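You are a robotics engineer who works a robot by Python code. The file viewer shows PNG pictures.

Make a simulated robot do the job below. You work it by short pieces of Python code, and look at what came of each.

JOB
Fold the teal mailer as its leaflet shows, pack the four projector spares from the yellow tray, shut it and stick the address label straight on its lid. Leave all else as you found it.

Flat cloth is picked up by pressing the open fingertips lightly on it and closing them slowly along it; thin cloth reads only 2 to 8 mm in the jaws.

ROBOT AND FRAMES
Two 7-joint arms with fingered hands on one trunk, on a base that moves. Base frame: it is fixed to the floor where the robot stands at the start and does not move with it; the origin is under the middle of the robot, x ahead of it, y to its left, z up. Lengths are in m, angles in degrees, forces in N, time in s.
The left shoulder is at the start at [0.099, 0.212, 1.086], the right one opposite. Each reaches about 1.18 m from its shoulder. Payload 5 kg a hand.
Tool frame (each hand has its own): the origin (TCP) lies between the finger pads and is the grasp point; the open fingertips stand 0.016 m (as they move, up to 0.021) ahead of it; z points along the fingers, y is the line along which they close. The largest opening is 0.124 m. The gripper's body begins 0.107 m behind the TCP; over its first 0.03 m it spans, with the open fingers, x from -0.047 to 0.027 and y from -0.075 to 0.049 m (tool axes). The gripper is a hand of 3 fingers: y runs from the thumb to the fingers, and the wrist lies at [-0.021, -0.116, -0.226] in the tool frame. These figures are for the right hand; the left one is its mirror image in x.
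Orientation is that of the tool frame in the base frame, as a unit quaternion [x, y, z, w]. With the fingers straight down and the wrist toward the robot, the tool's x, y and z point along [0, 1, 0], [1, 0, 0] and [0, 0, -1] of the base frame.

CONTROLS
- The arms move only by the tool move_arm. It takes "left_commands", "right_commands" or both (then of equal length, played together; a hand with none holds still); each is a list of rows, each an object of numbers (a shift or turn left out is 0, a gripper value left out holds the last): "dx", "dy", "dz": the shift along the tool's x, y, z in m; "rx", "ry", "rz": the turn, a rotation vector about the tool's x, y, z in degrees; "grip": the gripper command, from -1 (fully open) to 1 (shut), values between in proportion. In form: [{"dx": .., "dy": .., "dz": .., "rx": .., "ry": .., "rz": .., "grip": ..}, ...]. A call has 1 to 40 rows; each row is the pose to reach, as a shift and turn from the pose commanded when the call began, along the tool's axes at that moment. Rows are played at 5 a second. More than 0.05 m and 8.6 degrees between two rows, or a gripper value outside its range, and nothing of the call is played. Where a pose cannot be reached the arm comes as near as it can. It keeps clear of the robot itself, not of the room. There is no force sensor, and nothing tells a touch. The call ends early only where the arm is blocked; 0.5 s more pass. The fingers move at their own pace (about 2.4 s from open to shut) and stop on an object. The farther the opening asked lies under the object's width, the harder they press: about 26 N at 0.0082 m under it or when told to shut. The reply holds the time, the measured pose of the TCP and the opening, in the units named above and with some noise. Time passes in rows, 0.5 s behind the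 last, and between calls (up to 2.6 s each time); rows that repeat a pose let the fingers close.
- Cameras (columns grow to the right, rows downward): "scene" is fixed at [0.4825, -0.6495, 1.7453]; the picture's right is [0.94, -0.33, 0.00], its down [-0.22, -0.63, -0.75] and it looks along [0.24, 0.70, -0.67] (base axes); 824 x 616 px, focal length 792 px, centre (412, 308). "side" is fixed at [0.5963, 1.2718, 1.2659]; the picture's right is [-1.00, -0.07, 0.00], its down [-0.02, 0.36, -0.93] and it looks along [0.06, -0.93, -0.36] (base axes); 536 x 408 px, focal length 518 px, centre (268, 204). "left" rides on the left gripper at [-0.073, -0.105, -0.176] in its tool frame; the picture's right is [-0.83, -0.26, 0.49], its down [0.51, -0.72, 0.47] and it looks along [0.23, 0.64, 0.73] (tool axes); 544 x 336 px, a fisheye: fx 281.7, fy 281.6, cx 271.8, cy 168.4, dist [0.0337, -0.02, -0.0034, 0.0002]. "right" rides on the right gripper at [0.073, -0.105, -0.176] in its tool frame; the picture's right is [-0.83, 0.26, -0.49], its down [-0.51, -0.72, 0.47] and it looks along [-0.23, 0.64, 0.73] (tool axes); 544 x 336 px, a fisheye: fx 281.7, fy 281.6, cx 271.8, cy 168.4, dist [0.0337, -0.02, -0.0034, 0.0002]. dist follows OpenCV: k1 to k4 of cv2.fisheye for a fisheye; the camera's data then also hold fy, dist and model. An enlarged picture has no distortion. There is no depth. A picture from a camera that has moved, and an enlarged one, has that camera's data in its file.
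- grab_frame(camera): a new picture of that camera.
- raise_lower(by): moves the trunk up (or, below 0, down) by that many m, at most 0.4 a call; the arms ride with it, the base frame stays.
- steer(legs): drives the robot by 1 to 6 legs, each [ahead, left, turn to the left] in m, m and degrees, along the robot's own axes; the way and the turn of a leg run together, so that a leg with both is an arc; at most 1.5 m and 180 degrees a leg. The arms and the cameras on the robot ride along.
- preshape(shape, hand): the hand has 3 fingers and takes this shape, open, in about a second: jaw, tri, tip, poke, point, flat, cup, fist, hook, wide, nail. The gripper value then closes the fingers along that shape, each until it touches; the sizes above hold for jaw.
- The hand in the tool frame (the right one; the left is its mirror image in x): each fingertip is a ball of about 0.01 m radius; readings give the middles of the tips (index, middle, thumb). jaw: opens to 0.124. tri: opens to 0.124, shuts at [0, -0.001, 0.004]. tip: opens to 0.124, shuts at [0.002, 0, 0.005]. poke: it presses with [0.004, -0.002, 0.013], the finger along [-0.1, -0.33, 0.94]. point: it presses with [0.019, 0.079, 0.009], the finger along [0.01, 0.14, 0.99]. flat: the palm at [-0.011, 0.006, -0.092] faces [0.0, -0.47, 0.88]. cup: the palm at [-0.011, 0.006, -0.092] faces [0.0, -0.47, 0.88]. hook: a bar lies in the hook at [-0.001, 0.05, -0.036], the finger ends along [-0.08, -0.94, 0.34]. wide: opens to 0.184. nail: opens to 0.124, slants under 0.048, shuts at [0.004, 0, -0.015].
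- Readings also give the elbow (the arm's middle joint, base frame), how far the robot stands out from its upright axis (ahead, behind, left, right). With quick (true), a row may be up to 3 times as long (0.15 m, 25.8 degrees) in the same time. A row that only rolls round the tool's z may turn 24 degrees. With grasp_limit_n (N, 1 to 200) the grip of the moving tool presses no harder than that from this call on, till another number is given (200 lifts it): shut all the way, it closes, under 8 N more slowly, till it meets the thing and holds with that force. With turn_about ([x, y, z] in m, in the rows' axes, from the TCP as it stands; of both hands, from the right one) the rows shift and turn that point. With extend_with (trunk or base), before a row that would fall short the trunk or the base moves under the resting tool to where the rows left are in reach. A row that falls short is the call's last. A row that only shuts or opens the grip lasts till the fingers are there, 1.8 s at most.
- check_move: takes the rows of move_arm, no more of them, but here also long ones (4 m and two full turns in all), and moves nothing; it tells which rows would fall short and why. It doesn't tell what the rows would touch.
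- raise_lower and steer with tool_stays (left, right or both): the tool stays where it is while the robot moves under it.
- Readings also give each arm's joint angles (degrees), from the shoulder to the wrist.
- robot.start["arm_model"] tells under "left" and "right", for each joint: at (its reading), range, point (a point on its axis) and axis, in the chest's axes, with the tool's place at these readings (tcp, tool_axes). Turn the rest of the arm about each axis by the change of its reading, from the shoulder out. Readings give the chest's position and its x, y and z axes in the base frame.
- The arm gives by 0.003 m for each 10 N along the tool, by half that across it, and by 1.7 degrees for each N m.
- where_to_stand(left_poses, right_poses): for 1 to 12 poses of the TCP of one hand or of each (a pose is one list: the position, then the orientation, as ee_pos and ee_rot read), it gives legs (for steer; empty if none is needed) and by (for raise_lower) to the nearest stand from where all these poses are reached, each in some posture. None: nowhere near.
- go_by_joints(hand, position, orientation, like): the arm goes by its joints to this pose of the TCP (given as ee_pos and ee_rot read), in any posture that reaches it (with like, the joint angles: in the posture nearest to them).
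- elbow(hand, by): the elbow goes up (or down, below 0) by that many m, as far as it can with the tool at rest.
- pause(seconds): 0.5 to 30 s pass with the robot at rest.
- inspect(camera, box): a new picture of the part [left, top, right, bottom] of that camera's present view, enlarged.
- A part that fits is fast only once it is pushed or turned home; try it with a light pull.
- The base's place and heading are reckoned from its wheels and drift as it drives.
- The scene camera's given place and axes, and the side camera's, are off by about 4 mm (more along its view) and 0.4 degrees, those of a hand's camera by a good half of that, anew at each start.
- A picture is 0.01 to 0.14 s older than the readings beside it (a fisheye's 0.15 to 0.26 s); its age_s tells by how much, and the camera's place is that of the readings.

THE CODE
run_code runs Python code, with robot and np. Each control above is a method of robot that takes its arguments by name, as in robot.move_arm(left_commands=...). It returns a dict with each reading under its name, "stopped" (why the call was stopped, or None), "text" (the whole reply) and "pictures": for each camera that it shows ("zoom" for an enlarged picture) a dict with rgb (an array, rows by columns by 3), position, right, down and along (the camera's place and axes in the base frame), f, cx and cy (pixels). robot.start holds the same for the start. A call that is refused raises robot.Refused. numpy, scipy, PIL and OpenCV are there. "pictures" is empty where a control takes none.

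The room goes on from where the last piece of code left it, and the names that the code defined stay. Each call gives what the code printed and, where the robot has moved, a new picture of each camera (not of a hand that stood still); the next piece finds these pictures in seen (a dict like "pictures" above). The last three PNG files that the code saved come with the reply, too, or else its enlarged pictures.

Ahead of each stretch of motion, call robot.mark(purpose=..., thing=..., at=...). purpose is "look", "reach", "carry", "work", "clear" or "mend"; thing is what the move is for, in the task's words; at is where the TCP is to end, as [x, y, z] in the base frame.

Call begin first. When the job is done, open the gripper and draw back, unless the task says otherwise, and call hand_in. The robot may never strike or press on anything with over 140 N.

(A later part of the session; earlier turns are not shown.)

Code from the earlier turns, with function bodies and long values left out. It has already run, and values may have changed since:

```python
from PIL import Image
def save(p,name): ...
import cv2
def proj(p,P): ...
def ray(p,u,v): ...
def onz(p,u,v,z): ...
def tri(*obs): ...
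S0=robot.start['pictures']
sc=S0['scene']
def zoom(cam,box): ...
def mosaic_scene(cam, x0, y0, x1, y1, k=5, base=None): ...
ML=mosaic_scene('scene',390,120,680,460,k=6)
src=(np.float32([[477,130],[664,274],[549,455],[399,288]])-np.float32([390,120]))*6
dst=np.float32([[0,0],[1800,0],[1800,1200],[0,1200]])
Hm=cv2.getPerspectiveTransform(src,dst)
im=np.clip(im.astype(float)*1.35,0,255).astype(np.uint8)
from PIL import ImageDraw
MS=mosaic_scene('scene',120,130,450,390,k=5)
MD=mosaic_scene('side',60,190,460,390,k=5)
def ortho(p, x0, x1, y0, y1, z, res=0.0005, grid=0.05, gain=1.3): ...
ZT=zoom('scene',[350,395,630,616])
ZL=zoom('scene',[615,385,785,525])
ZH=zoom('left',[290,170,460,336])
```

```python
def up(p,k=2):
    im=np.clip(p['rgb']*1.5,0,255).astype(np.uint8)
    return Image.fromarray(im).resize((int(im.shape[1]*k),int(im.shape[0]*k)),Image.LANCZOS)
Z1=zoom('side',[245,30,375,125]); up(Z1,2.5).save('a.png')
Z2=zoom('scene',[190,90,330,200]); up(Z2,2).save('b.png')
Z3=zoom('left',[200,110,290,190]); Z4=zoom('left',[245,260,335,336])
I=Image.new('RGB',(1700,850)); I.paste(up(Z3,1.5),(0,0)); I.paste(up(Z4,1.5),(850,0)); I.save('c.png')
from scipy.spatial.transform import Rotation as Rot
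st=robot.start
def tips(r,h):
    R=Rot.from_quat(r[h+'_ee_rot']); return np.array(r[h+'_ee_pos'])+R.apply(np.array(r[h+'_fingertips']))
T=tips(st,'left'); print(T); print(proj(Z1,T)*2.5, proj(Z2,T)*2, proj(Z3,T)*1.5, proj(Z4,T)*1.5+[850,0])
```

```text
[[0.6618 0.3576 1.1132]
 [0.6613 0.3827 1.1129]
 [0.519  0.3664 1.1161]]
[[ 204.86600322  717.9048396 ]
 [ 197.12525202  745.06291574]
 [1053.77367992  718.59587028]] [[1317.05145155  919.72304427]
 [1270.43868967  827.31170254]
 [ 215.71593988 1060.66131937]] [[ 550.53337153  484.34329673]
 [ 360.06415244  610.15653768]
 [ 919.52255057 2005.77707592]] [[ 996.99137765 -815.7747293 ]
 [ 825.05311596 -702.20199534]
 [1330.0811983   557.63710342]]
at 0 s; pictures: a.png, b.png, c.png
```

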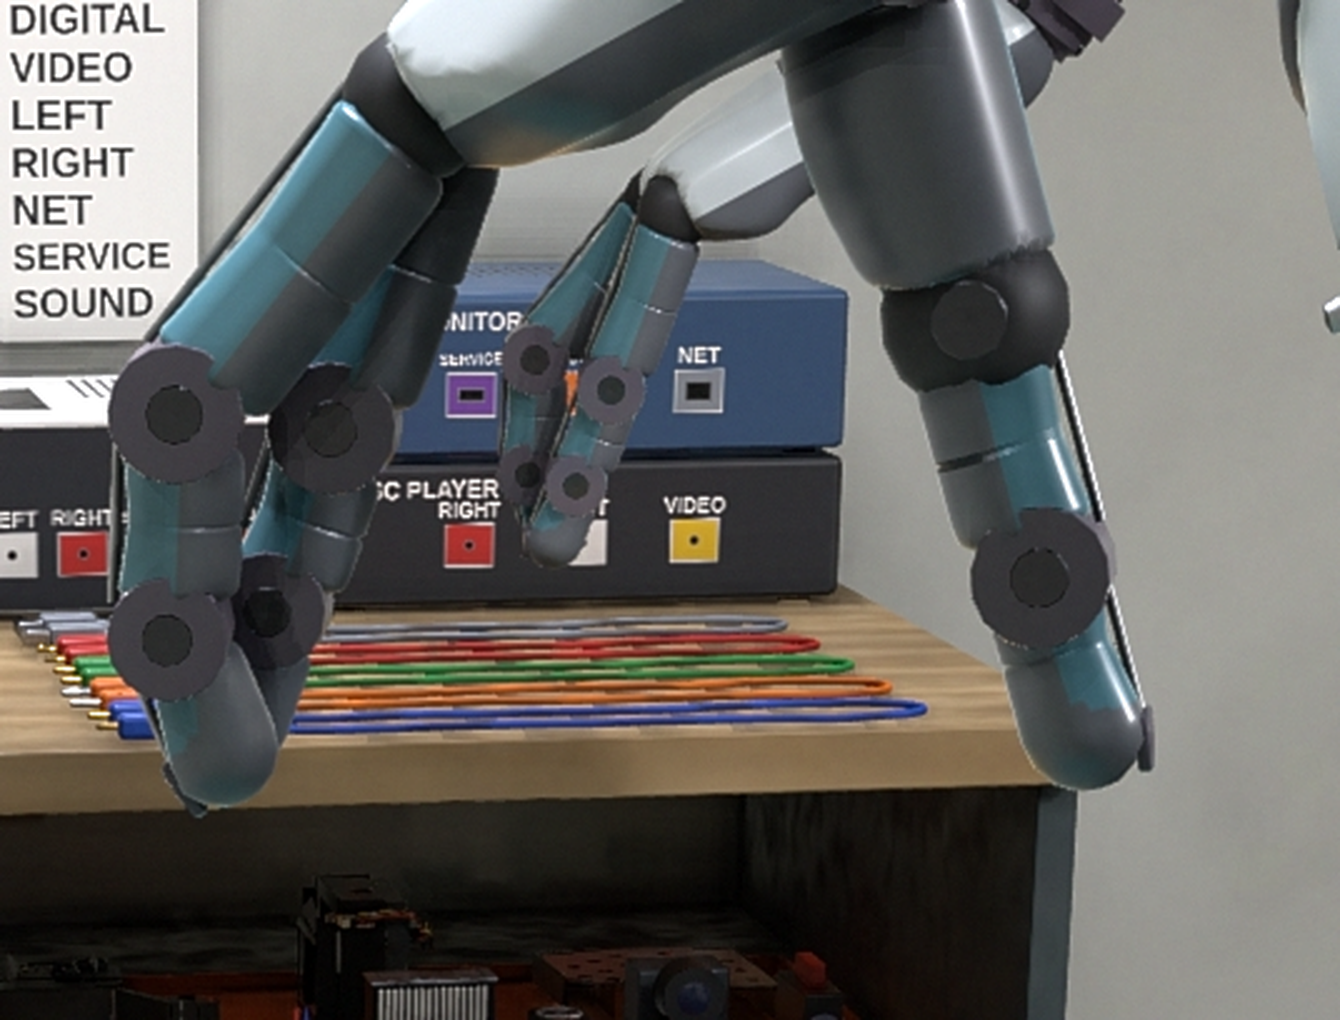

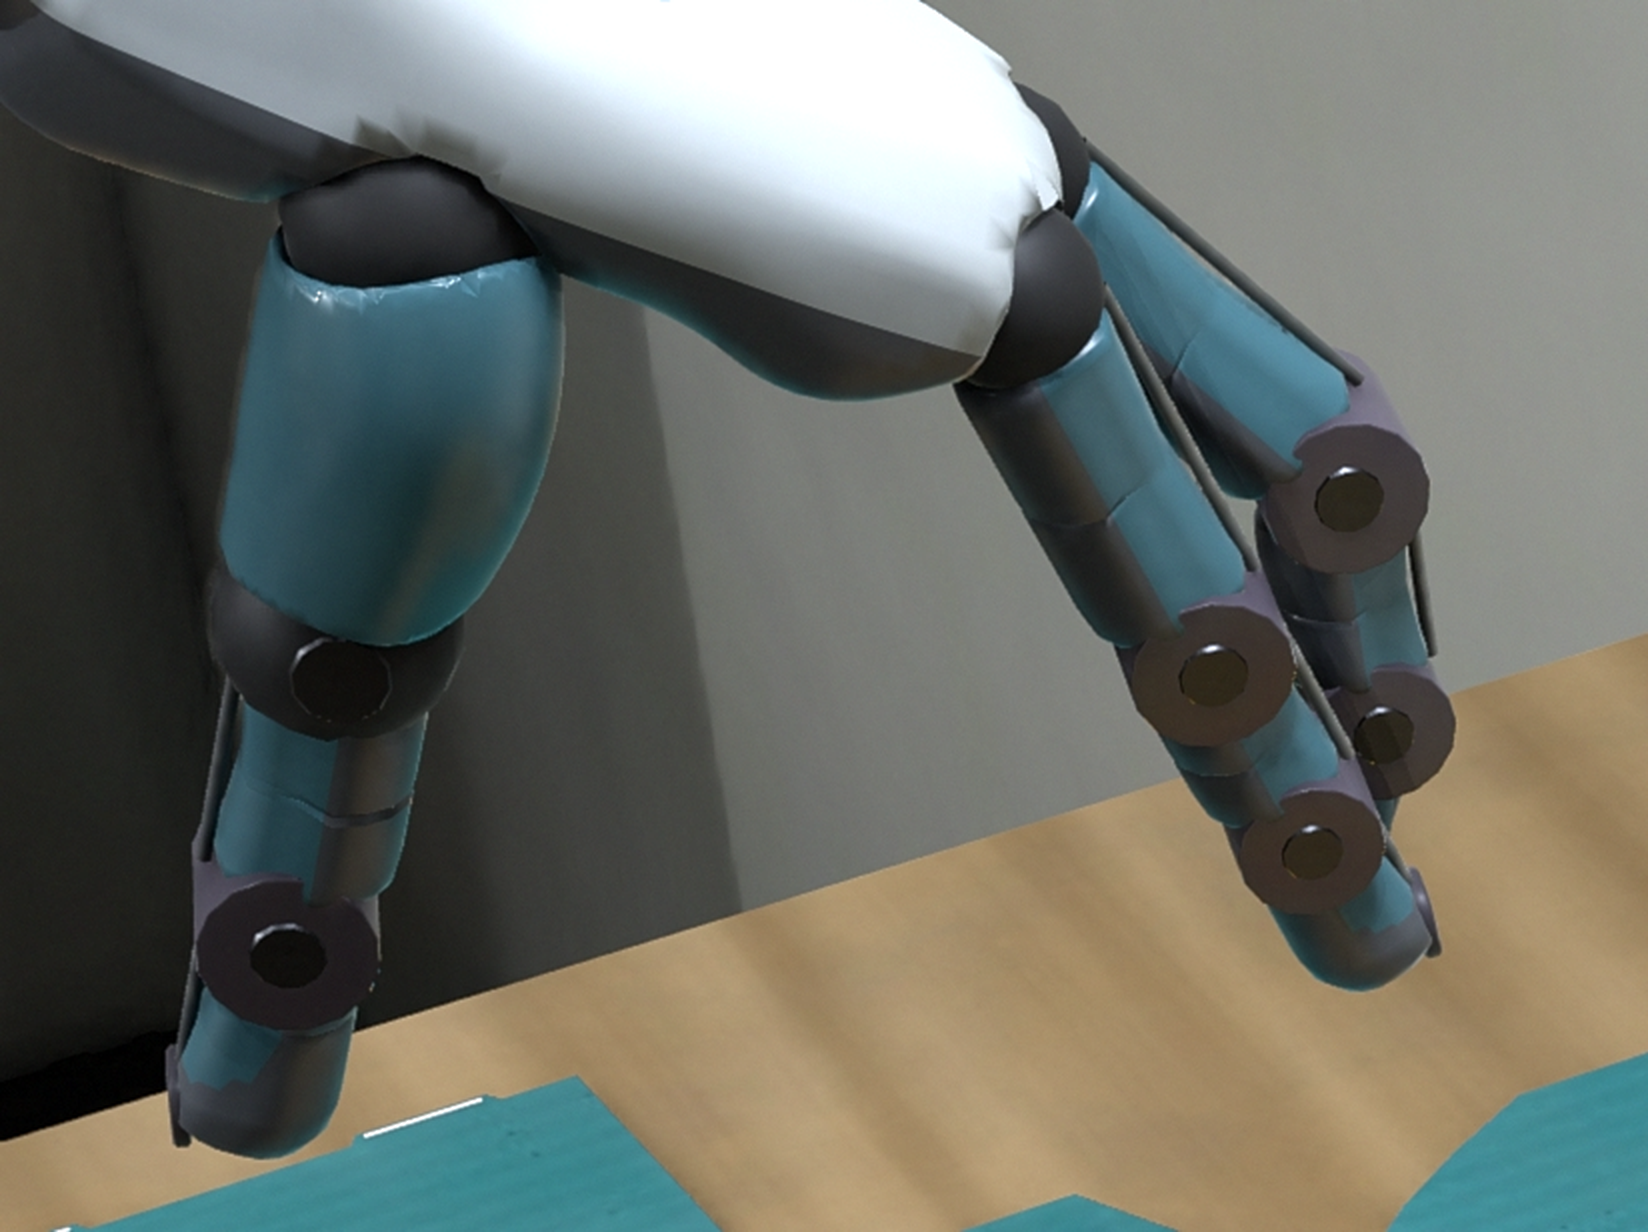

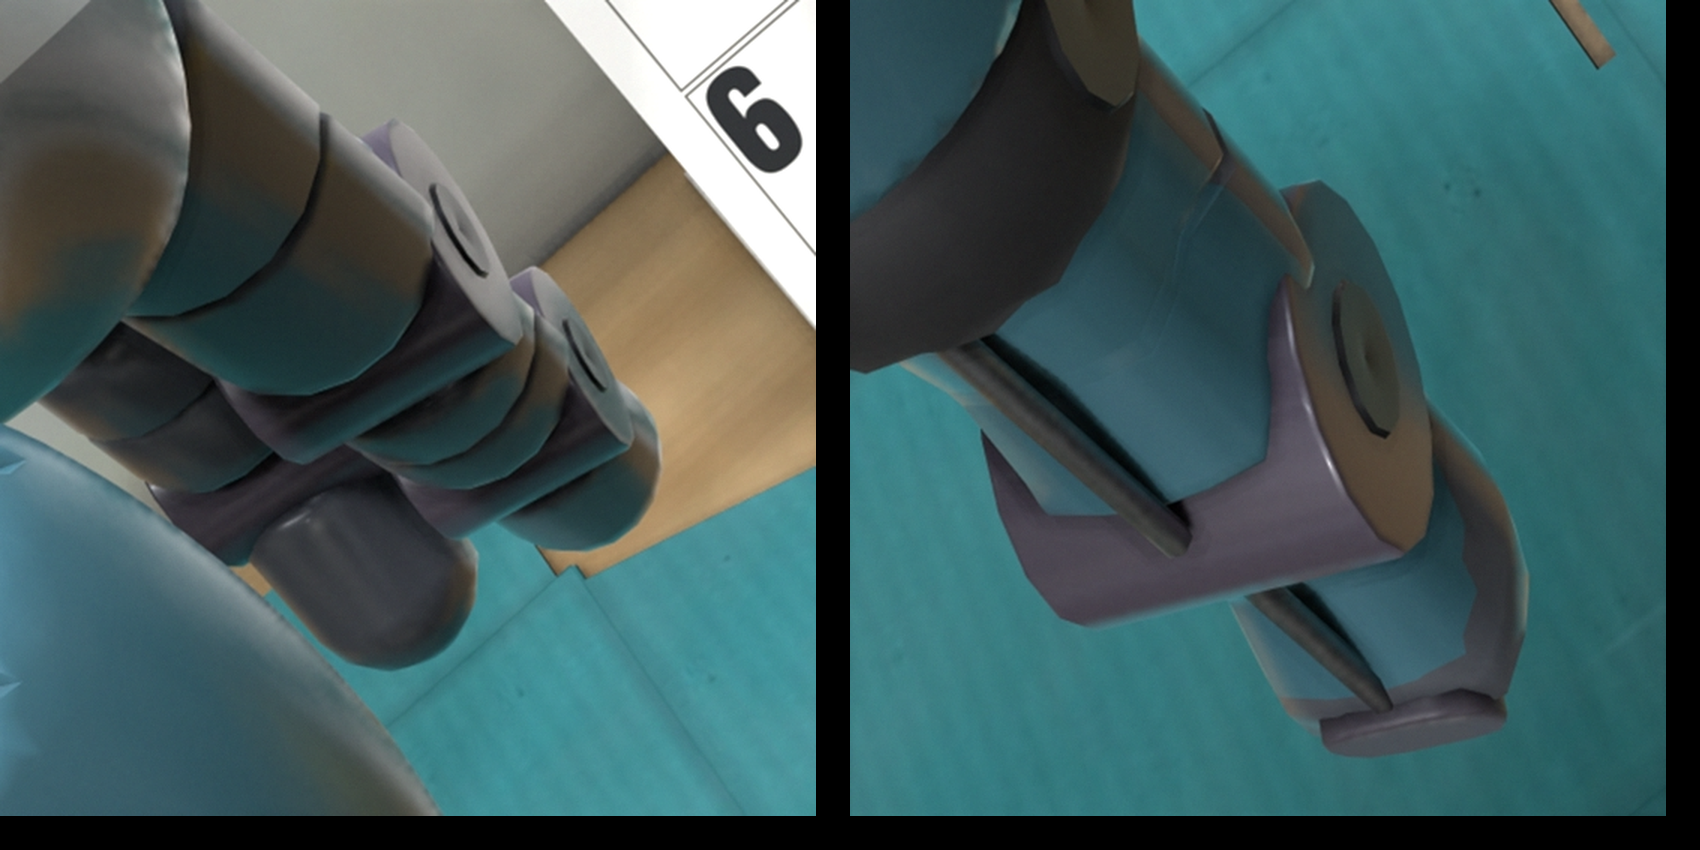

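```python
from scipy.optimize import least_squares
def adj(p,d):
    R=Rot.from_rotvec(d[3:6]); q=dict(p)
    q['position']=np.array(p['position'])+d[:3]
    for k in('right','down','along'): q[k]=R.apply(np.array(p[k]))
    return q
pts={'A':((1221,1048),(957,109),(244,44)),'B':((838,1210),(1268,91),(424,201)),'C':((1130,906),(962,183),(152,108)),
'D':((716,1072),(1330,159),(324,297)),'E':((590,281),(1229,937),None),'F':((268,382),(1774,880),None),'G':((682,367),(1138,747),None),
'H':((317,486),(1682,697),None),'I':((1124,253),(421,765),None),'J':((1262,304),(329,639),None),'K':((551,1121),(1463,157),(399,402)),
'L':((1258,839),(829,197),(101,66)),'M':((186,539),(1857,663),None),'N':((812,334),(934,749),None)}
names=list(pts)
fing=[(Z1,1,T[2],(1073/2.5,721/2.5)),(Z1,1,T[1],(217/2.5,747/2.5)),(Z2,0,T[2],(262/2,1079/2)),(Z2,0,T[0],(1360/2,920/2))]
def res(x):
    D=[x[0:6],x[6:12],x[12:18]]; zt=x[18]; XY=x[19:].reshape(-1,2); r=[]
    cams=[adj(MS,D[0]),adj(MD,D[1]),adj(ZH,D[2])]
    for i,n in enumerate(names):
        P=np.r_[XY[i],zt]
        for c,o,s in zip(cams,pts[n],(1.5,1.5,1.0)):
            if o: r+=list((proj(c,P)-np.array(o)-0.5)/s)
    for p,ci,P,o in fing: r+=list((proj(adj(p,D[ci]),P)-o)/3.5)
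    for d,s in zip(D,(1,1,0.6)): r+=list(d[:3]/(0.004*s))+list(d[3:]/(np.radians(0.3)*s))
    return np.array(r)
x0=np.r_[np.zeros(18),0.85,np.concatenate([onz(MS,*pts[n][0],0.85)[:2] for n in names])]
sol=least_squares(res,x0,x_scale=0.01); x=sol.x
print(np.round(sol.fun,1)); print(np.round(x[:18].reshape(3,6)*[1000,1000,1000,57.3,57.3,57.3],2),x[18])
cov=np.linalg.inv(sol.jac.T@sol.jac); print(np.sqrt(np.diag(cov))[18:22])
DC={'scene':x[0:6],'side':x[6:12]}; DHL0=x[12:18]
ZTOP=x[18]; PP={n:x[19:].reshape(-1,2)[i] for i,n in enumerate(names)}; print(PP)
a1=PP['F']-PP['B'];a2=PP['E']-PP['A'];a3=PP['H']-PP['D'];a4=PP['G']-PP['C']
for a in(a1,a2,a3,a4): print(np.linalg.norm(a),np.degrees(np.arctan2(-a[0],a[1])))
ctr=np.mean([PP[n] for n in 'ABCDEFGH'],0); print(ctr)
```

```text
[ 0.5  0.3 -0.2  0.4  0.2  1.  -0.1  0.1  0.2  0.1 -0.1 -0.3 -0.2 -0.2
 -0.  -0.8 -0.2 -0.  -0.1  0.1 -0.1 -0.3 -0.2  0.1  0.   0.1 -0.   0.1
 -0.   0.3 -0.   0.2 -0.1 -0.5  0.  -0.3 -0.1 -0.8  0.1 -0.5 -0.4  0.1
 -0.2 -0.2  0.1  0.2  0.   0.2 -0.2 -0.  -0.3  0.3  0.1 -0.  -0.1 -0.1
  0.3  0.2 -0.2 -0.6  0.1  0.4 -0.   0.3  0.2  0.2  0.1  0.2  0.4  0.
  0.1  0.5  0.3 -1.   0.1  0.4 -0.  -0.2  0.6  0.2  1.7 -0.   0.4 -0.5
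  0.2  0.1 -0.7  0.3  0.2  1.2 -0.1  0.8 -0.   0.2]
[[-0.13 -0.68  2.27  0.06  0.52 -0.01]
 [ 1.74 -2.01  0.95  0.04 -0.22  0.08]
 [ 0.37  2.9  -0.33  0.15 -0.01  0.03]] 0.8530701909877186
[0.00108408 0.00082429 0.00136348 0.00074342]
{'A': array([0.70367974, 0.24830928]), 'B': array([0.57059676, 0.21926325]), 'C': array([0.69410071, 0.32494615]), 'D': array([0.54675585, 0.29260291]), 'E': array([0.58823148, 0.7678954 ]), 'F': array([0.45518597, 0.73885809]), 'G': array([0.61215367, 0.69421937]), 'H': array([0.4649783 , 0.66237631]), 'I': array([0.79961403, 0.71371698]), 'J': array([0.84243272, 0.65798736]), 'K': array([0.49275812, 0.28835697]), 'L': array([0.74477021, 0.3431901 ]), 'M': array([0.41402596, 0.64366791]), 'N': array([0.66588673, 0.69875432])}
0.5322578768105614 12.523056466063238
0.5322574971674298 12.52719779246962
0.37870824456103863 12.470570351733688
0.37825656151428977 12.511999606955184
[0.57946031 0.49355884]
at 0 s; pictures: none, as the robot has not moved
```

```python
TH0=np.radians(12.51); C0=ctr.copy()
def W(u,v,z,c=None,th=None):
    c=C0 if c is None else c; th=TH0 if th is None else th
    u=np.asarray(u,float);v=np.asarray(v,float)
    return np.stack([c[0]+u*np.cos(th)-v*np.sin(th),c[1]+u*np.sin(th)+v*np.cos(th),z+0*u+0*v],-1)
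def Tb(P):
    P=np.asarray(P,float); d=P[...,:2]-C0
    return np.stack([d[...,0]*np.cos(TH0)+d[...,1]*np.sin(TH0),-d[...,0]*np.sin(TH0)+d[...,1]*np.cos(TH0),P[...,2]],-1)
def orthoT(p,u0,u1,v0,v1,z,res=0.0004,grid=0.05,gain=1.3):
    Wd=int((v1-v0)/res);H=int((u1-u0)/res)
    U,V=np.meshgrid(np.arange(Wd),np.arange(H))
    P=W(u1-(V+.5)*res,v1-(U+.5)*res,z)
    uv=(proj(p,P)-0.5).astype(np.float32)
    im=cv2.remap(p['rgb'],uv[...,0],uv[...,1],cv2.INTER_LINEAR)
    im=np.clip(im*float(gain),0,255).astype(np.uint8)
    I=Image.fromarray(im);d=ImageDraw.Draw(I)
    if grid:
        for x in np.arange(np.ceil(u0/grid)*grid,u1,grid):
            for y in np.arange(np.ceil(v0/grid)*grid,v1,grid):
                u=(v1-y)/res;v=(u1-x)/res
                d.line([u-4,v,u+4,v],fill=(255,0,0));d.line([u,v-4,u,v+4],fill=(255,0,0))
            d.text((2,(u1-x)/res-5),'%.2f'%x,fill=(255,255,0))
        for y in np.arange(np.ceil(v0/grid)*grid,v1,grid):
            d.text(((v1-y)/res-10,2),'%.2f'%y,fill=(255,255,0))
    return I
orthoT(adj(MS,DC['scene']),-0.2,0.42,-0.3,0.32,ZTOP).save('a.png')
orthoT(adj(MD,DC['side']),-0.2,0.42,-0.3,0.32,ZTOP).save('b.png')
orthoT(adj(sc,DC['scene']),-0.3,0.5,-0.95,0.35,0.85,res=0.001,grid=0.1).save('c.png')
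```

```text
at 0 s; pictures: a.png, b.png, c.png
```

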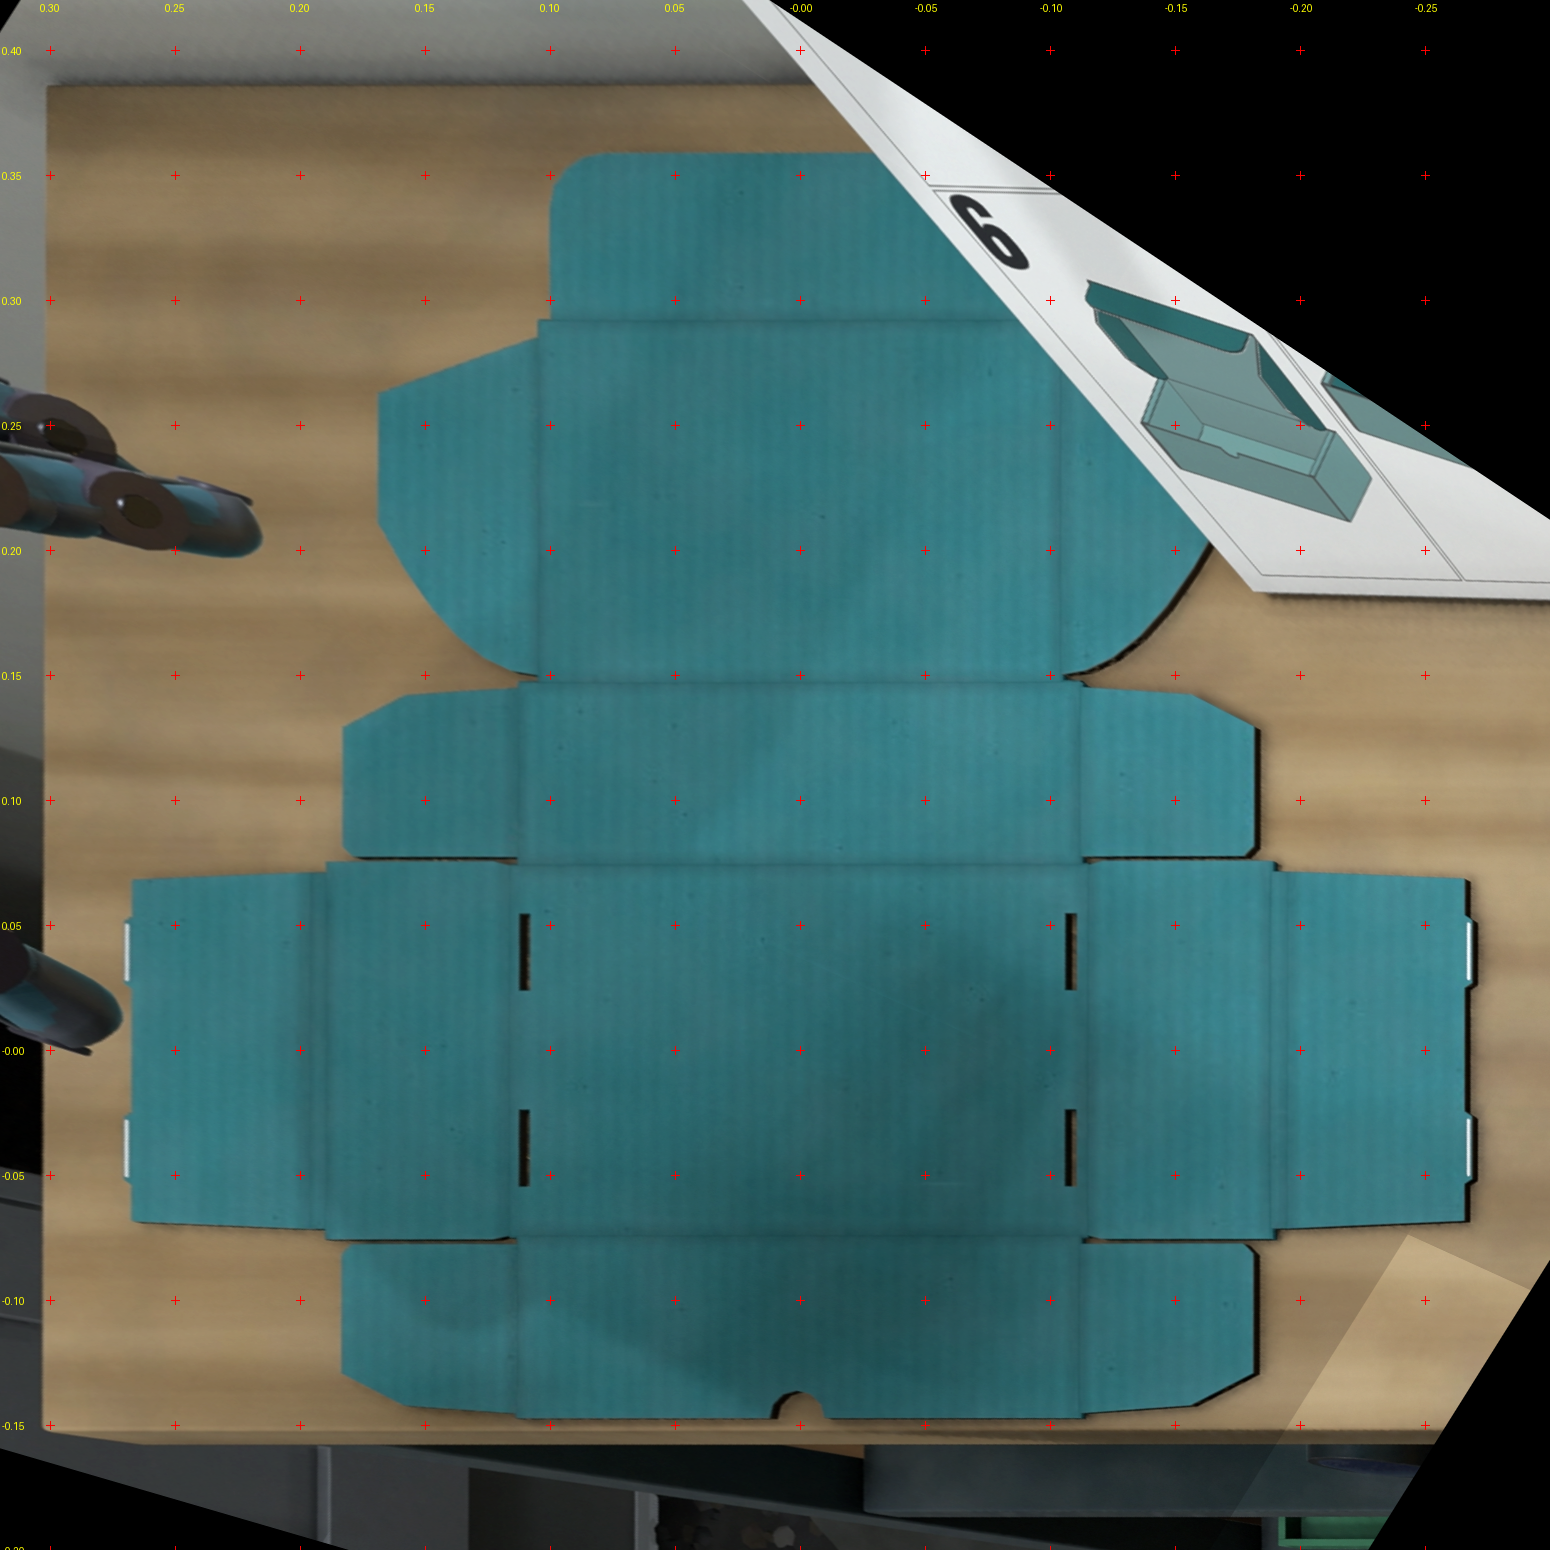

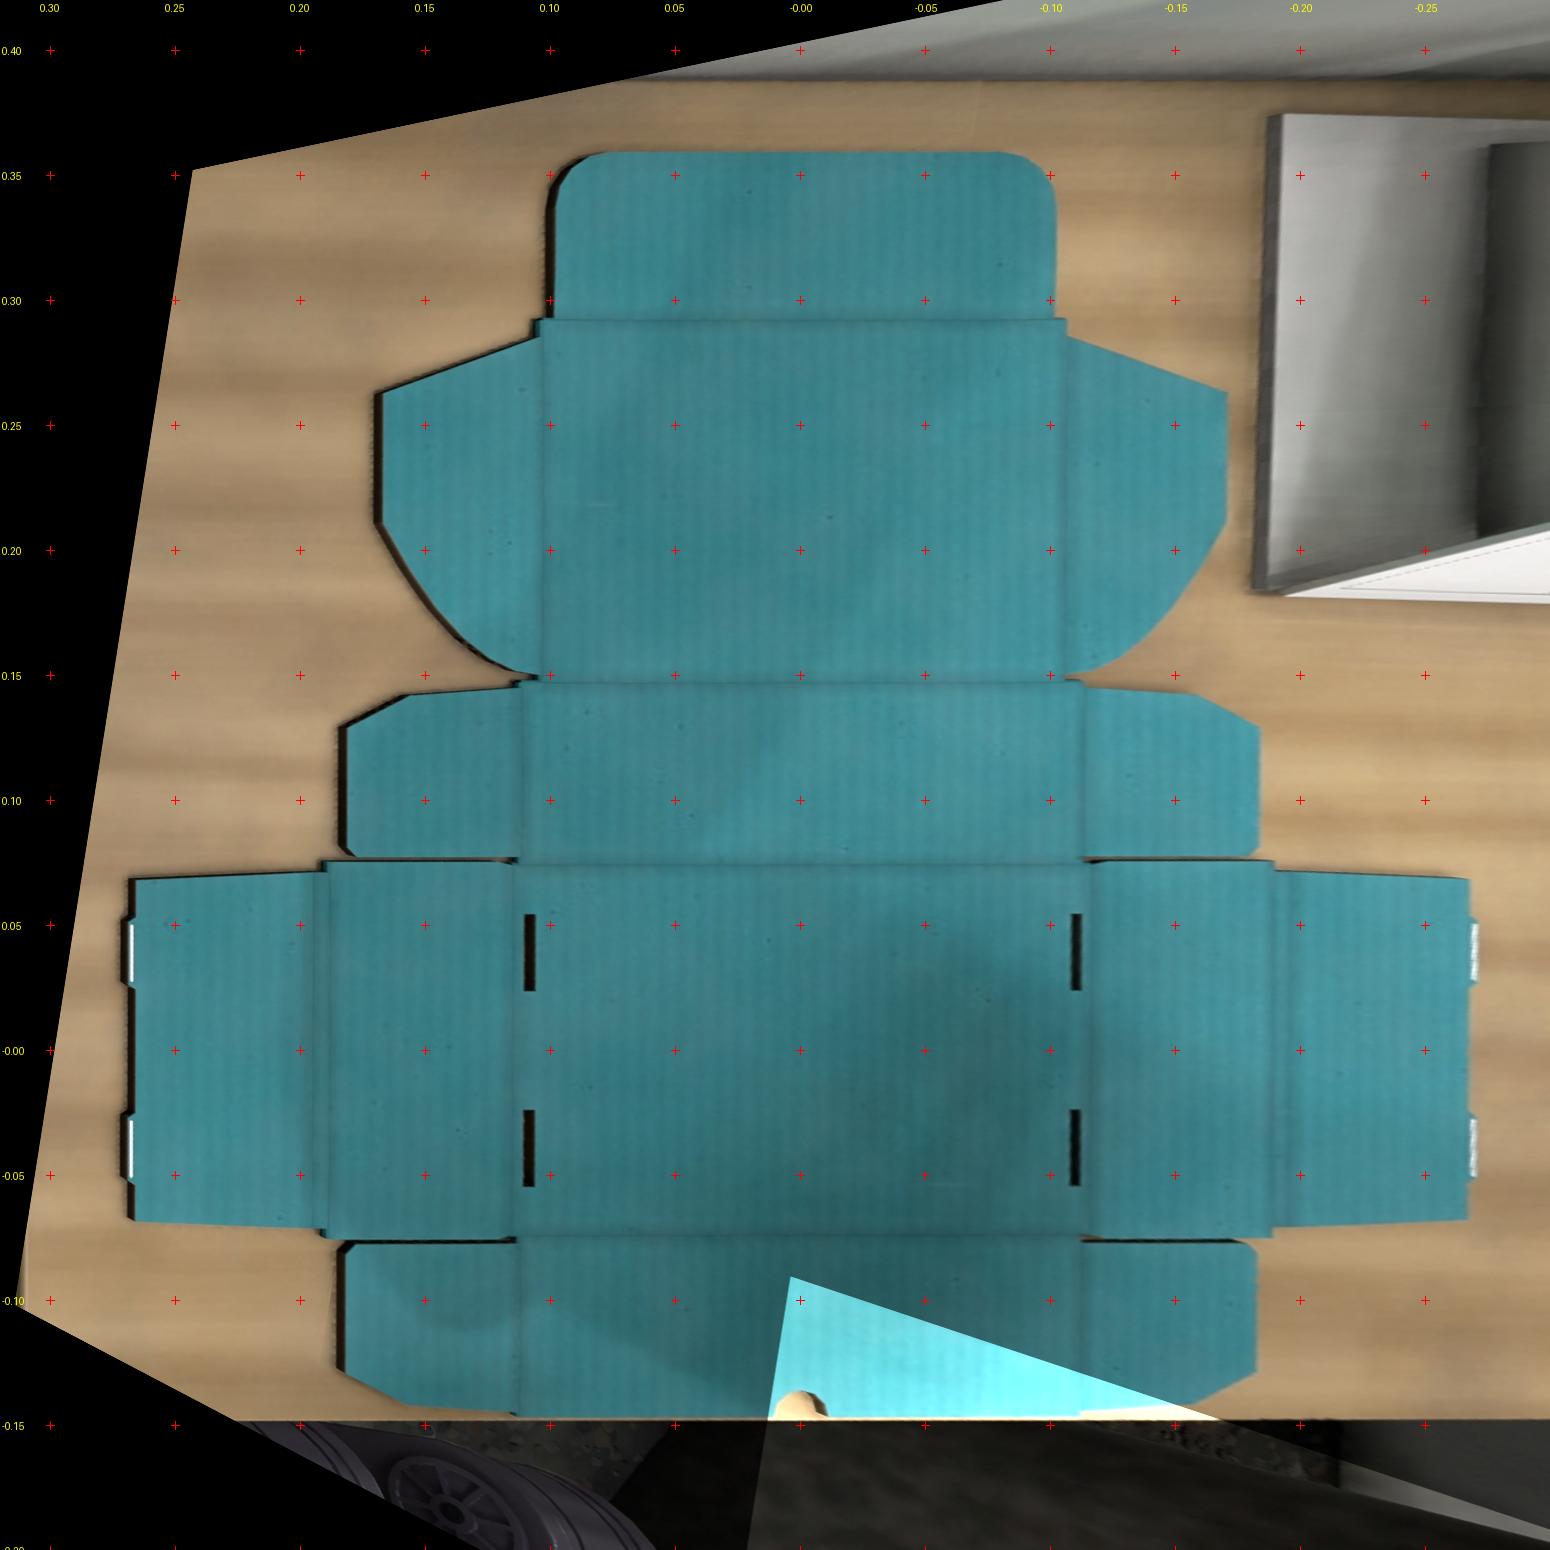

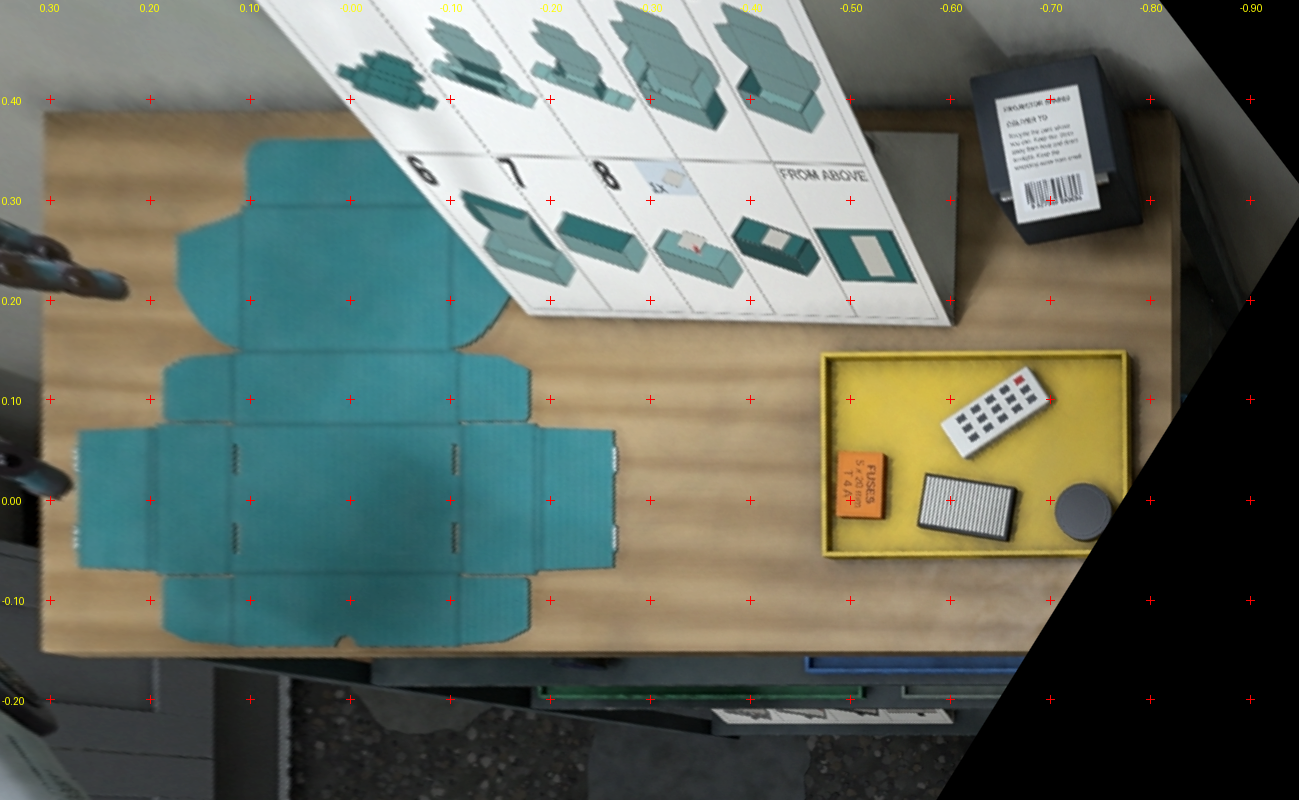

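```python
AM=robot.start['arm_model']
def rotm(a,t):
    K=np.array([[0,-a[2],a[1]],[a[2],0,-a[0]],[-a[1],a[0],0]]); return np.eye(3)+np.sin(t)*K+(1-np.cos(t))*K@K
ARM={}
for h in('left','right'):
    m=AM[h]; ax=np.array(m['axis']); ax/=np.linalg.norm(ax,axis=1)[:,None]
    ARM[h]=dict(at=np.radians(m['at']),lo=np.radians(np.array(m['range'])[:,0]),hi=np.radians(np.array(m['range'])[:,1]),pt=np.array(m['point']),ax=ax,tcp=np.array(m['tcp']),R=Rot.from_matrix(np.array(m['tool_axes']).T).as_matrix())
def fk(h,q):
    m=ARM[h];R=np.eye(3);t=np.zeros(3);P=[];A=[]
    for i in range(7):
        p=R@m['pt'][i]+t;a=R@m['ax'][i];P.append(p);A.append(a)
        Q=rotm(a,q[i]-m['at'][i]);R=Q@R;t=Q@(t-p)+p
    return R@m['tcp']+t,R@m['R'],np.array(P),np.array(A)
def ik(h,p,Rm,q0,it=60,ns=0.15):
    m=ARM[h];q=q0.copy();mid=(m['lo']+m['hi'])/2;half=(m['hi']-m['lo'])/2
    for k in range(it):
        x,R,P,A=fk(h,q);e=np.r_[p-x,0.3*Rot.from_matrix(Rm@R.T).as_rotvec()]
        J=np.vstack([np.cross(A,x-P).T,0.3*A.T]);Ji=J.T@np.linalg.inv(J@J.T+1e-4*np.eye(6))
        g=-((q-mid)/half)**5*ns*(k<it-6)
        dq=Ji@e+(np.eye(7)-np.linalg.pinv(J)@J)@g;dq*=min(1,0.3/np.abs(dq).max()) if np.abs(dq).max()>0 else 1
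        q=np.clip(q+dq,m['lo'],m['hi'])
    x,R,P,A=fk(h,q);e=np.r_[p-x,0.3*Rot.from_matrix(Rm@R.T).as_rotvec()]
    return q,np.linalg.norm(e),np.degrees(np.minimum(q-m['lo'],m['hi']-q).min()),P
def Ryz(y,z):
    z=np.array(z,float);z/=np.linalg.norm(z);y=np.array(y,float);y-=z*(y@z);y/=np.linalg.norm(y)
    return np.stack([np.cross(y,z),y,z],1)
def RU(d): return Rot.from_euler('x',d,degrees=True).as_matrix()
def RV(d): return Rot.from_euler('y',d,degrees=True).as_matrix()
def RZ(d): return Rot.from_euler('z',d,degrees=True).as_matrix()
B=np.array([-0.10,0.15,0.85])
Rin_r=Ryz([0,1,0],[0,0,-1]);Rin_l=Ryz([0,-1,0],[0,0,-1])
Rp=Ryz([0,0,-1],[0,-1,0])
KL=[('lid0',B+[0.235,0.155,0],Rp),('lid60',B+[0.154,0.155,0.14],RV(-60)@Rp),('lid120',B+[-0.006,0.155,0.14],RV(-120)@Rp),
('front0',B+[-0.14,0.06,-0.012],RV(-55)@Rin_l),('front1',B+[-0.06,0.06,0.06],RV(-45)@Rin_l),
('ears',B+[0,0.15,0.04],Ryz([1,0,0],[0,-0.87,-0.5])),('side0',B+[0,0.29,-0.06],RU(-50)@Rin_l),('side1',B+[0,0.18,0.12],RU(-25)@Rin_l),('side2',B+[0,0.11,0.03],Rin_l)]
KR=[('press0',np.array([0,0,0.86]),RV(-30)@Rin_r),('press1',B+[0,0,0.01],RV(-30)@Rin_r),('press2',B+[0.01,0,0.01],RV(-10)@Rin_r),
('ears',B+[0,-0.15,0.04],Ryz([1,0,0],[0,0.87,-0.5])),('side0',B+[-0.06,-0.22,-0.012],RV(-55)@Rin_r),('side1',B+[0,-0.18,0.12],RU(25)@Rin_r),('side2',B+[0,-0.11,0.03],Rin_r)]
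Rc=np.array(st['chest axes']).T
def test(ur,vr,dz,show=False):
    c=np.array([ur+0.0835,vr,1.097+dz]);out=[]
    for h,K in(('left',KL),('right',KR)):
        q=np.radians(st[h+'_joint angles']);pc=np.r_[Tb(st[h+'_ee_pos'])]
        x,R,_,_=fk(h,q)
        for n,p,Rm in K:
            pt=Rc.T@(p-c);Rt=Rc.T@Rm;rv=Rot.from_matrix(Rt@R.T).as_rotvec()
            for s in np.linspace(0,1,7)[1:]:
                q,e,mg,P=ik(h,x+(pt-x)*s,Rot.from_rotvec(rv*s).as_matrix()@R,q,it=14 if s<1 else 30)
            x,R=pt,Rt
            out.append(mg if e<0.002 else -1000*e)
            if show: print(h,n,np.round(np.degrees(q)),round(e,4),round(mg),np.round(Rc@P[3]+c,2))
    return np.round(out).astype(int)
for dz in(0,0.2):
  for ur in(-0.72,-0.82,-0.92):
    for vr in(0.05,0.17):
        print(dz,ur,vr,test(ur,vr,dz))
```

```text
0 -0.72 0.05 [  32   41   25 -191  -46   18   16   29   29  -79   12  -92    9  -89
  -48  -83]
0 -0.72 0.17 [  40   34   18 -195  -47   11   25   30   27 -287    0  -81   13 -163
 -211 -199]
0 -0.82 0.05 [  24   55   38  -37    9   31   13   26   32 -260   11  -39   23   -2
    0  -91]
0 -0.82 0.17 [  32   50   32  -39    9   25   23   32   36 -343    2  -87    3  -81
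  -70 -168]
0 -0.92 0.05 [  -56 -1050 -1062  -914  -945 -1052 -1165  -972 -1007  -346  -151  -248
    38     0     0   -97]
0 -0.92 0.17 [  -29  -814  -971  -875  -884  -973 -1114  -918  -965  -408  -239  -283
    39     0   -11  -165]
0.2 -0.72 0.05 [  34   49   36    2    3   30   12   34   33    9   10    8   21 -200
    0  -87]
0.2 -0.72 0.17 [  42   42   33    2    3   23   22   33   31    2    8  -21   25 -190
 -120 -179]
0.2 -0.82 0.05 [ -14   54   36   11   16   42    7   30   39    7   16  -31   34 -149
    3  -77]
0.2 -0.82 0.17 [  29   56   33   11   15   36   18   36   42 -387   11  -72   35 -144
  -37 -161]
0.2 -0.92 0.05 [-102   50   36   22   29   52  -42   25   37 -395   14  -43   49 -107
    5  -85]
0.2 -0.92 0.17 [  -76 -1035 -1177 -1099 -1050 -1123 -1278 -1072 -1142  -472     9   -58
    24  -107     0  -138]
at 0 s; pictures: none, as the robot has not moved
```

```python
def test(ur,vr,dz,show=False):
    c=np.array([ur+0.0835,vr,1.097+dz]);out=[]
    for h,K in(('left',KL),('right',KR)):
        q=np.radians([70,70,-10,110,70,-70,30])
        x,R,_,_=fk(h,q)
        for n,p,Rm in K:
            pt=Rc.T@(p-c);Rt=Rc.T@Rm;rv=Rot.from_matrix(Rt@R.T).as_rotvec()
            for s in np.linspace(0,1,7)[1:]:
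                q,e,mg,P=ik(h,x+(pt-x)*s,Rot.from_rotvec(rv*s).as_matrix()@R,q,it=14 if s<1 else 30)
            x,R=pt,Rt
            out.append(mg if e<0.002 else -1000*e)
            if show: print(h,n,np.round(np.degrees(q)),round(e,4),round(mg),np.round(Rc@P[3]+c,2))
    return np.round(out).astype(int)
for dz in(0.15,0.25):
  for ur in(-0.76,-0.84,-0.90):
    for vr in(0.05,0.15):
        print(dz,ur,vr,*test(ur,vr,dz))
test(-0.84,0.12,0.2,True)
print(robot.grab_frame(camera='side')['text'])
```

```text
0.15 -0.76 0.05 28 52 37 1 5 31 12 31 37 35 26 37 22 8 35 36
0.15 -0.76 0.15 34 46 34 0 5 25 20 37 35 35 21 33 25 11 39 35
0.15 -0.84 0.05 -14 -1066 -1311 -1070 -1064 -1142 -1303 -1149 -1155 48 37 47 33 17 49 45
0.15 -0.84 0.15 25 56 35 8 15 36 17 34 40 48 33 46 36 20 42 42
0.15 -0.9 0.05 -69 49 37 16 24 50 0 26 36 53 46 44 42 25 45 43
0.15 -0.9 0.15 -46 -946 -1155 -1041 -1008 -1102 -1244 -1102 -1177 56 42 48 45 27 36 39
0.25 -0.76 0.05 29 55 35 11 12 39 9 33 42 41 32 42 31 18 40 41
0.25 -0.76 0.15 35 53 32 11 11 34 17 38 40 41 28 38 34 20 43 40
0.25 -0.84 0.05 -47 -1057 -1219 -1178 -1112 -1215 -1359 -1211 -1301 54 43 45 42 26 50 49
0.25 -0.84 0.15 -28 50 32 18 21 44 13 35 43 54 39 51 44 28 43 45
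0.25 -0.9 0.05 -102 49 35 25 30 50 -50 -1270 -1297 51 45 41 51 34 47 46
0.25 -0.9 0.15 -78 -1138 -1212 -1164 -1098 -1184 -1355 -1170 -1223 57 48 50 53 36 37 43
left lid0 [ 97.  19. -36.  22.  93. -87.  78.] 0.0155 20 [-0.32  0.46  1.09]
left lid60 [ 68.  31. -16.  79.  94. -58.  55.] 0.0 54 [-0.49  0.57  0.95]
left lid120 [ 47.  11.  13.  92. 111. -66. -15.] 0.0 34 [-0.62  0.43  0.83]
left front0 [ 27.  27. -17. 131.  36. -49. -79.] 0.0 13 [-0.78  0.54  0.86]
left front1 [ 50.  33. -24. 126.  45. -63. -62.] 0.0 18 [-0.61  0.58  0.9 ]
left ears [ 45.  25.  -0. 103.  73. -60.  24.] 0.0 41 [-0.64  0.54  0.86]
left side0 [  68.   31.  -11.   48.  117. -102. -101.] 0.0 13 [-0.49  0.57  0.95]
left side1 [ 74.  43. -27.  89. 110. -82. -66.] 0.0 33 [-0.49  0.64  1.02]
left side2 [ 86.  42. -54.  93.  91. -74. -53.] 0.0 41 [-0.44  0.63  1.06]
right press0 [ 80.  39. -49.  94.  71. -55. -65.] 0.0 50 [-0.45 -0.37  1.02]
right press1 [ 78.  33. -57. 108.  51. -57. -41.] 0.0 36 [-0.44 -0.32  0.99]
right press2 [ 88.  30. -60.  95.  73. -65. -42.] 0.0 49 [-0.39 -0.3   1.03]
right ears [ 55.  47. -33. 105.  77. -32.  41.] 0.0 39 [-0.6  -0.43  0.97]
right side0 [ 57.  62. -50. 121.  34. -21. -45.] 0.0 23 [-0.63 -0.5   1.06]
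right side1 [ 83.  47. -45.  91. 117. -69. -66.] 0.0 46 [-0.47 -0.42  1.07]
right side2 [ 91.  39. -60.  93.  90. -70. -48.] 0.0 45 [-0.41 -0.37  1.07]
taken
at 0 s; pictures: none, as the robot has not moved
```

```python
robot.mark(purpose='reach',thing='teal mailer',at=[0.58,0.49,0.87])
r=robot.raise_lower(by=0.22); print(r['text'])
```

```text
t: 3.4
left_ee_pos: [0.5911, 0.3665, 1.3353]
left_ee_rot: [0.707, 0.707, -0.001, -0.002]
left_width: 0.1236
left_shape: jaw
left_fingertips: [[-0.0091, 0.0707, 0.0046], [0.016, 0.0702, 0.0049], [-0.0003, -0.0721, 0.0017]]
left_joint angles: [86.2, 60.5, -21.0, 119.7, 72.0, -111.7, 38.9]
left_elbow: [0.2902, 0.6215, 1.2331]
right_ee_pos: [0.5458, -0.4785, 1.2562]
right_ee_rot: [0.707, 0.707, -0.002, -0.002]
right_width: 0.1239
right_shape: jaw
right_fingertips: [[0.0093, 0.071, 0.0038], [-0.0163, 0.0721, 0.0054], [-0.0007, -0.0723, 0.0026]]
right_joint angles: [60.4, 97.5, -19.5, 122.3, -92.4, 72.1, -148.8]
right_elbow: [0.0493, -0.6855, 1.3665]
trunk travel left (down, up): [-0.495, 0.068]
robot x, y, heading: [-0.0012, -0.0029, 0.3]
stands out: [0.687, 0.26, 0.718, 0.772]
chest position: [0.035, -0.0003, 1.3127]
chest axes: [[0.936, 0.0001, -0.3521], [0.0, 1.0, 0.0001], [0.3521, 0.0, 0.936]]
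at 3 s; pictures: scene, right, left, side
```

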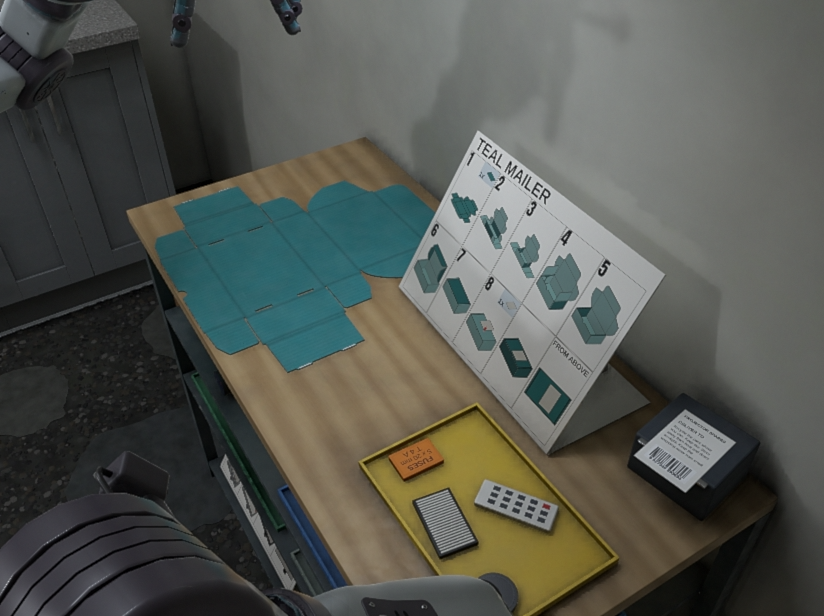

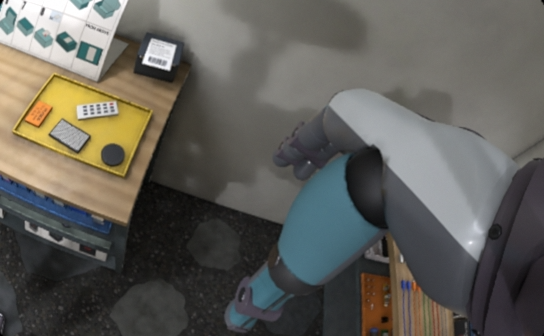

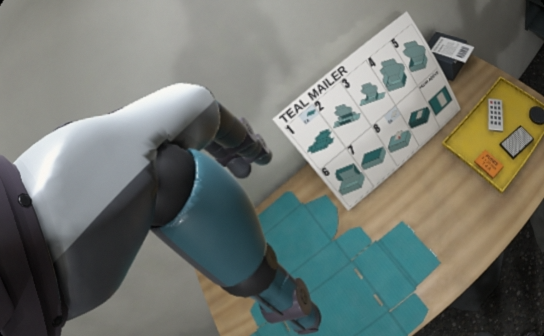

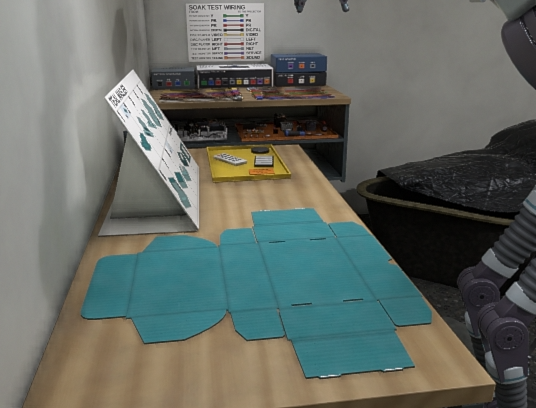

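```python
R1=r
print(Tb(onz(sc,150,265,0)),Tb(onz(sc,0,318,0)),Tb(onz(sc,138,35,0.9)))
ZR_tray=zoom('right',[10,70,160,180]); ZR_lab=zoom('right',[120,20,200,90]); ZL_bl=zoom('left',[280,180,450,336]); ZL_tray=zoom('left',[435,70,544,195])
ZS_tray=zoom('side',[200,135,300,190])
def sheet(ps,k=1.0,gain=1.3,cols=None):
    ims=[Image.fromarray(np.clip(p['rgb']*float(gain),0,255).astype(np.uint8)) if isinstance(p,dict) else p for p in ps]
    ims=[i.resize((int(i.width*k),int(i.height*k)),Image.LANCZOS) for i in ims]
    cols=cols or len(ims); w=max(i.width for i in ims);h=max(i.height for i in ims)
    I=Image.new('RGB',(w*cols,h*((len(ims)+cols-1)//cols)))
    for n,i in enumerate(ims): I.paste(i,((n%cols)*w,(n//cols)*h))
    return I
sheet([ZR_tray],2.5).save('a.png'); sheet([ZR_lab,ZS_tray],1.8).save('b.png'); sheet([ZL_bl,ZL_tray],1.8).save('c.png')
print([p['rgb'].shape for p in (ZR_tray,ZR_lab,ZS_tray,ZL_bl,ZL_tray)])
```

```text
[0.01532761 1.24655166 0.        ] [-0.48801254  1.23193623  0.        ] [0.10532578 0.99603797 0.9       ]
[(544, 544, 3), (544, 544, 3), (408, 536, 3), (544, 544, 3), (544, 544, 3)]
at 3 s; pictures: a.png, b.png, c.png
```

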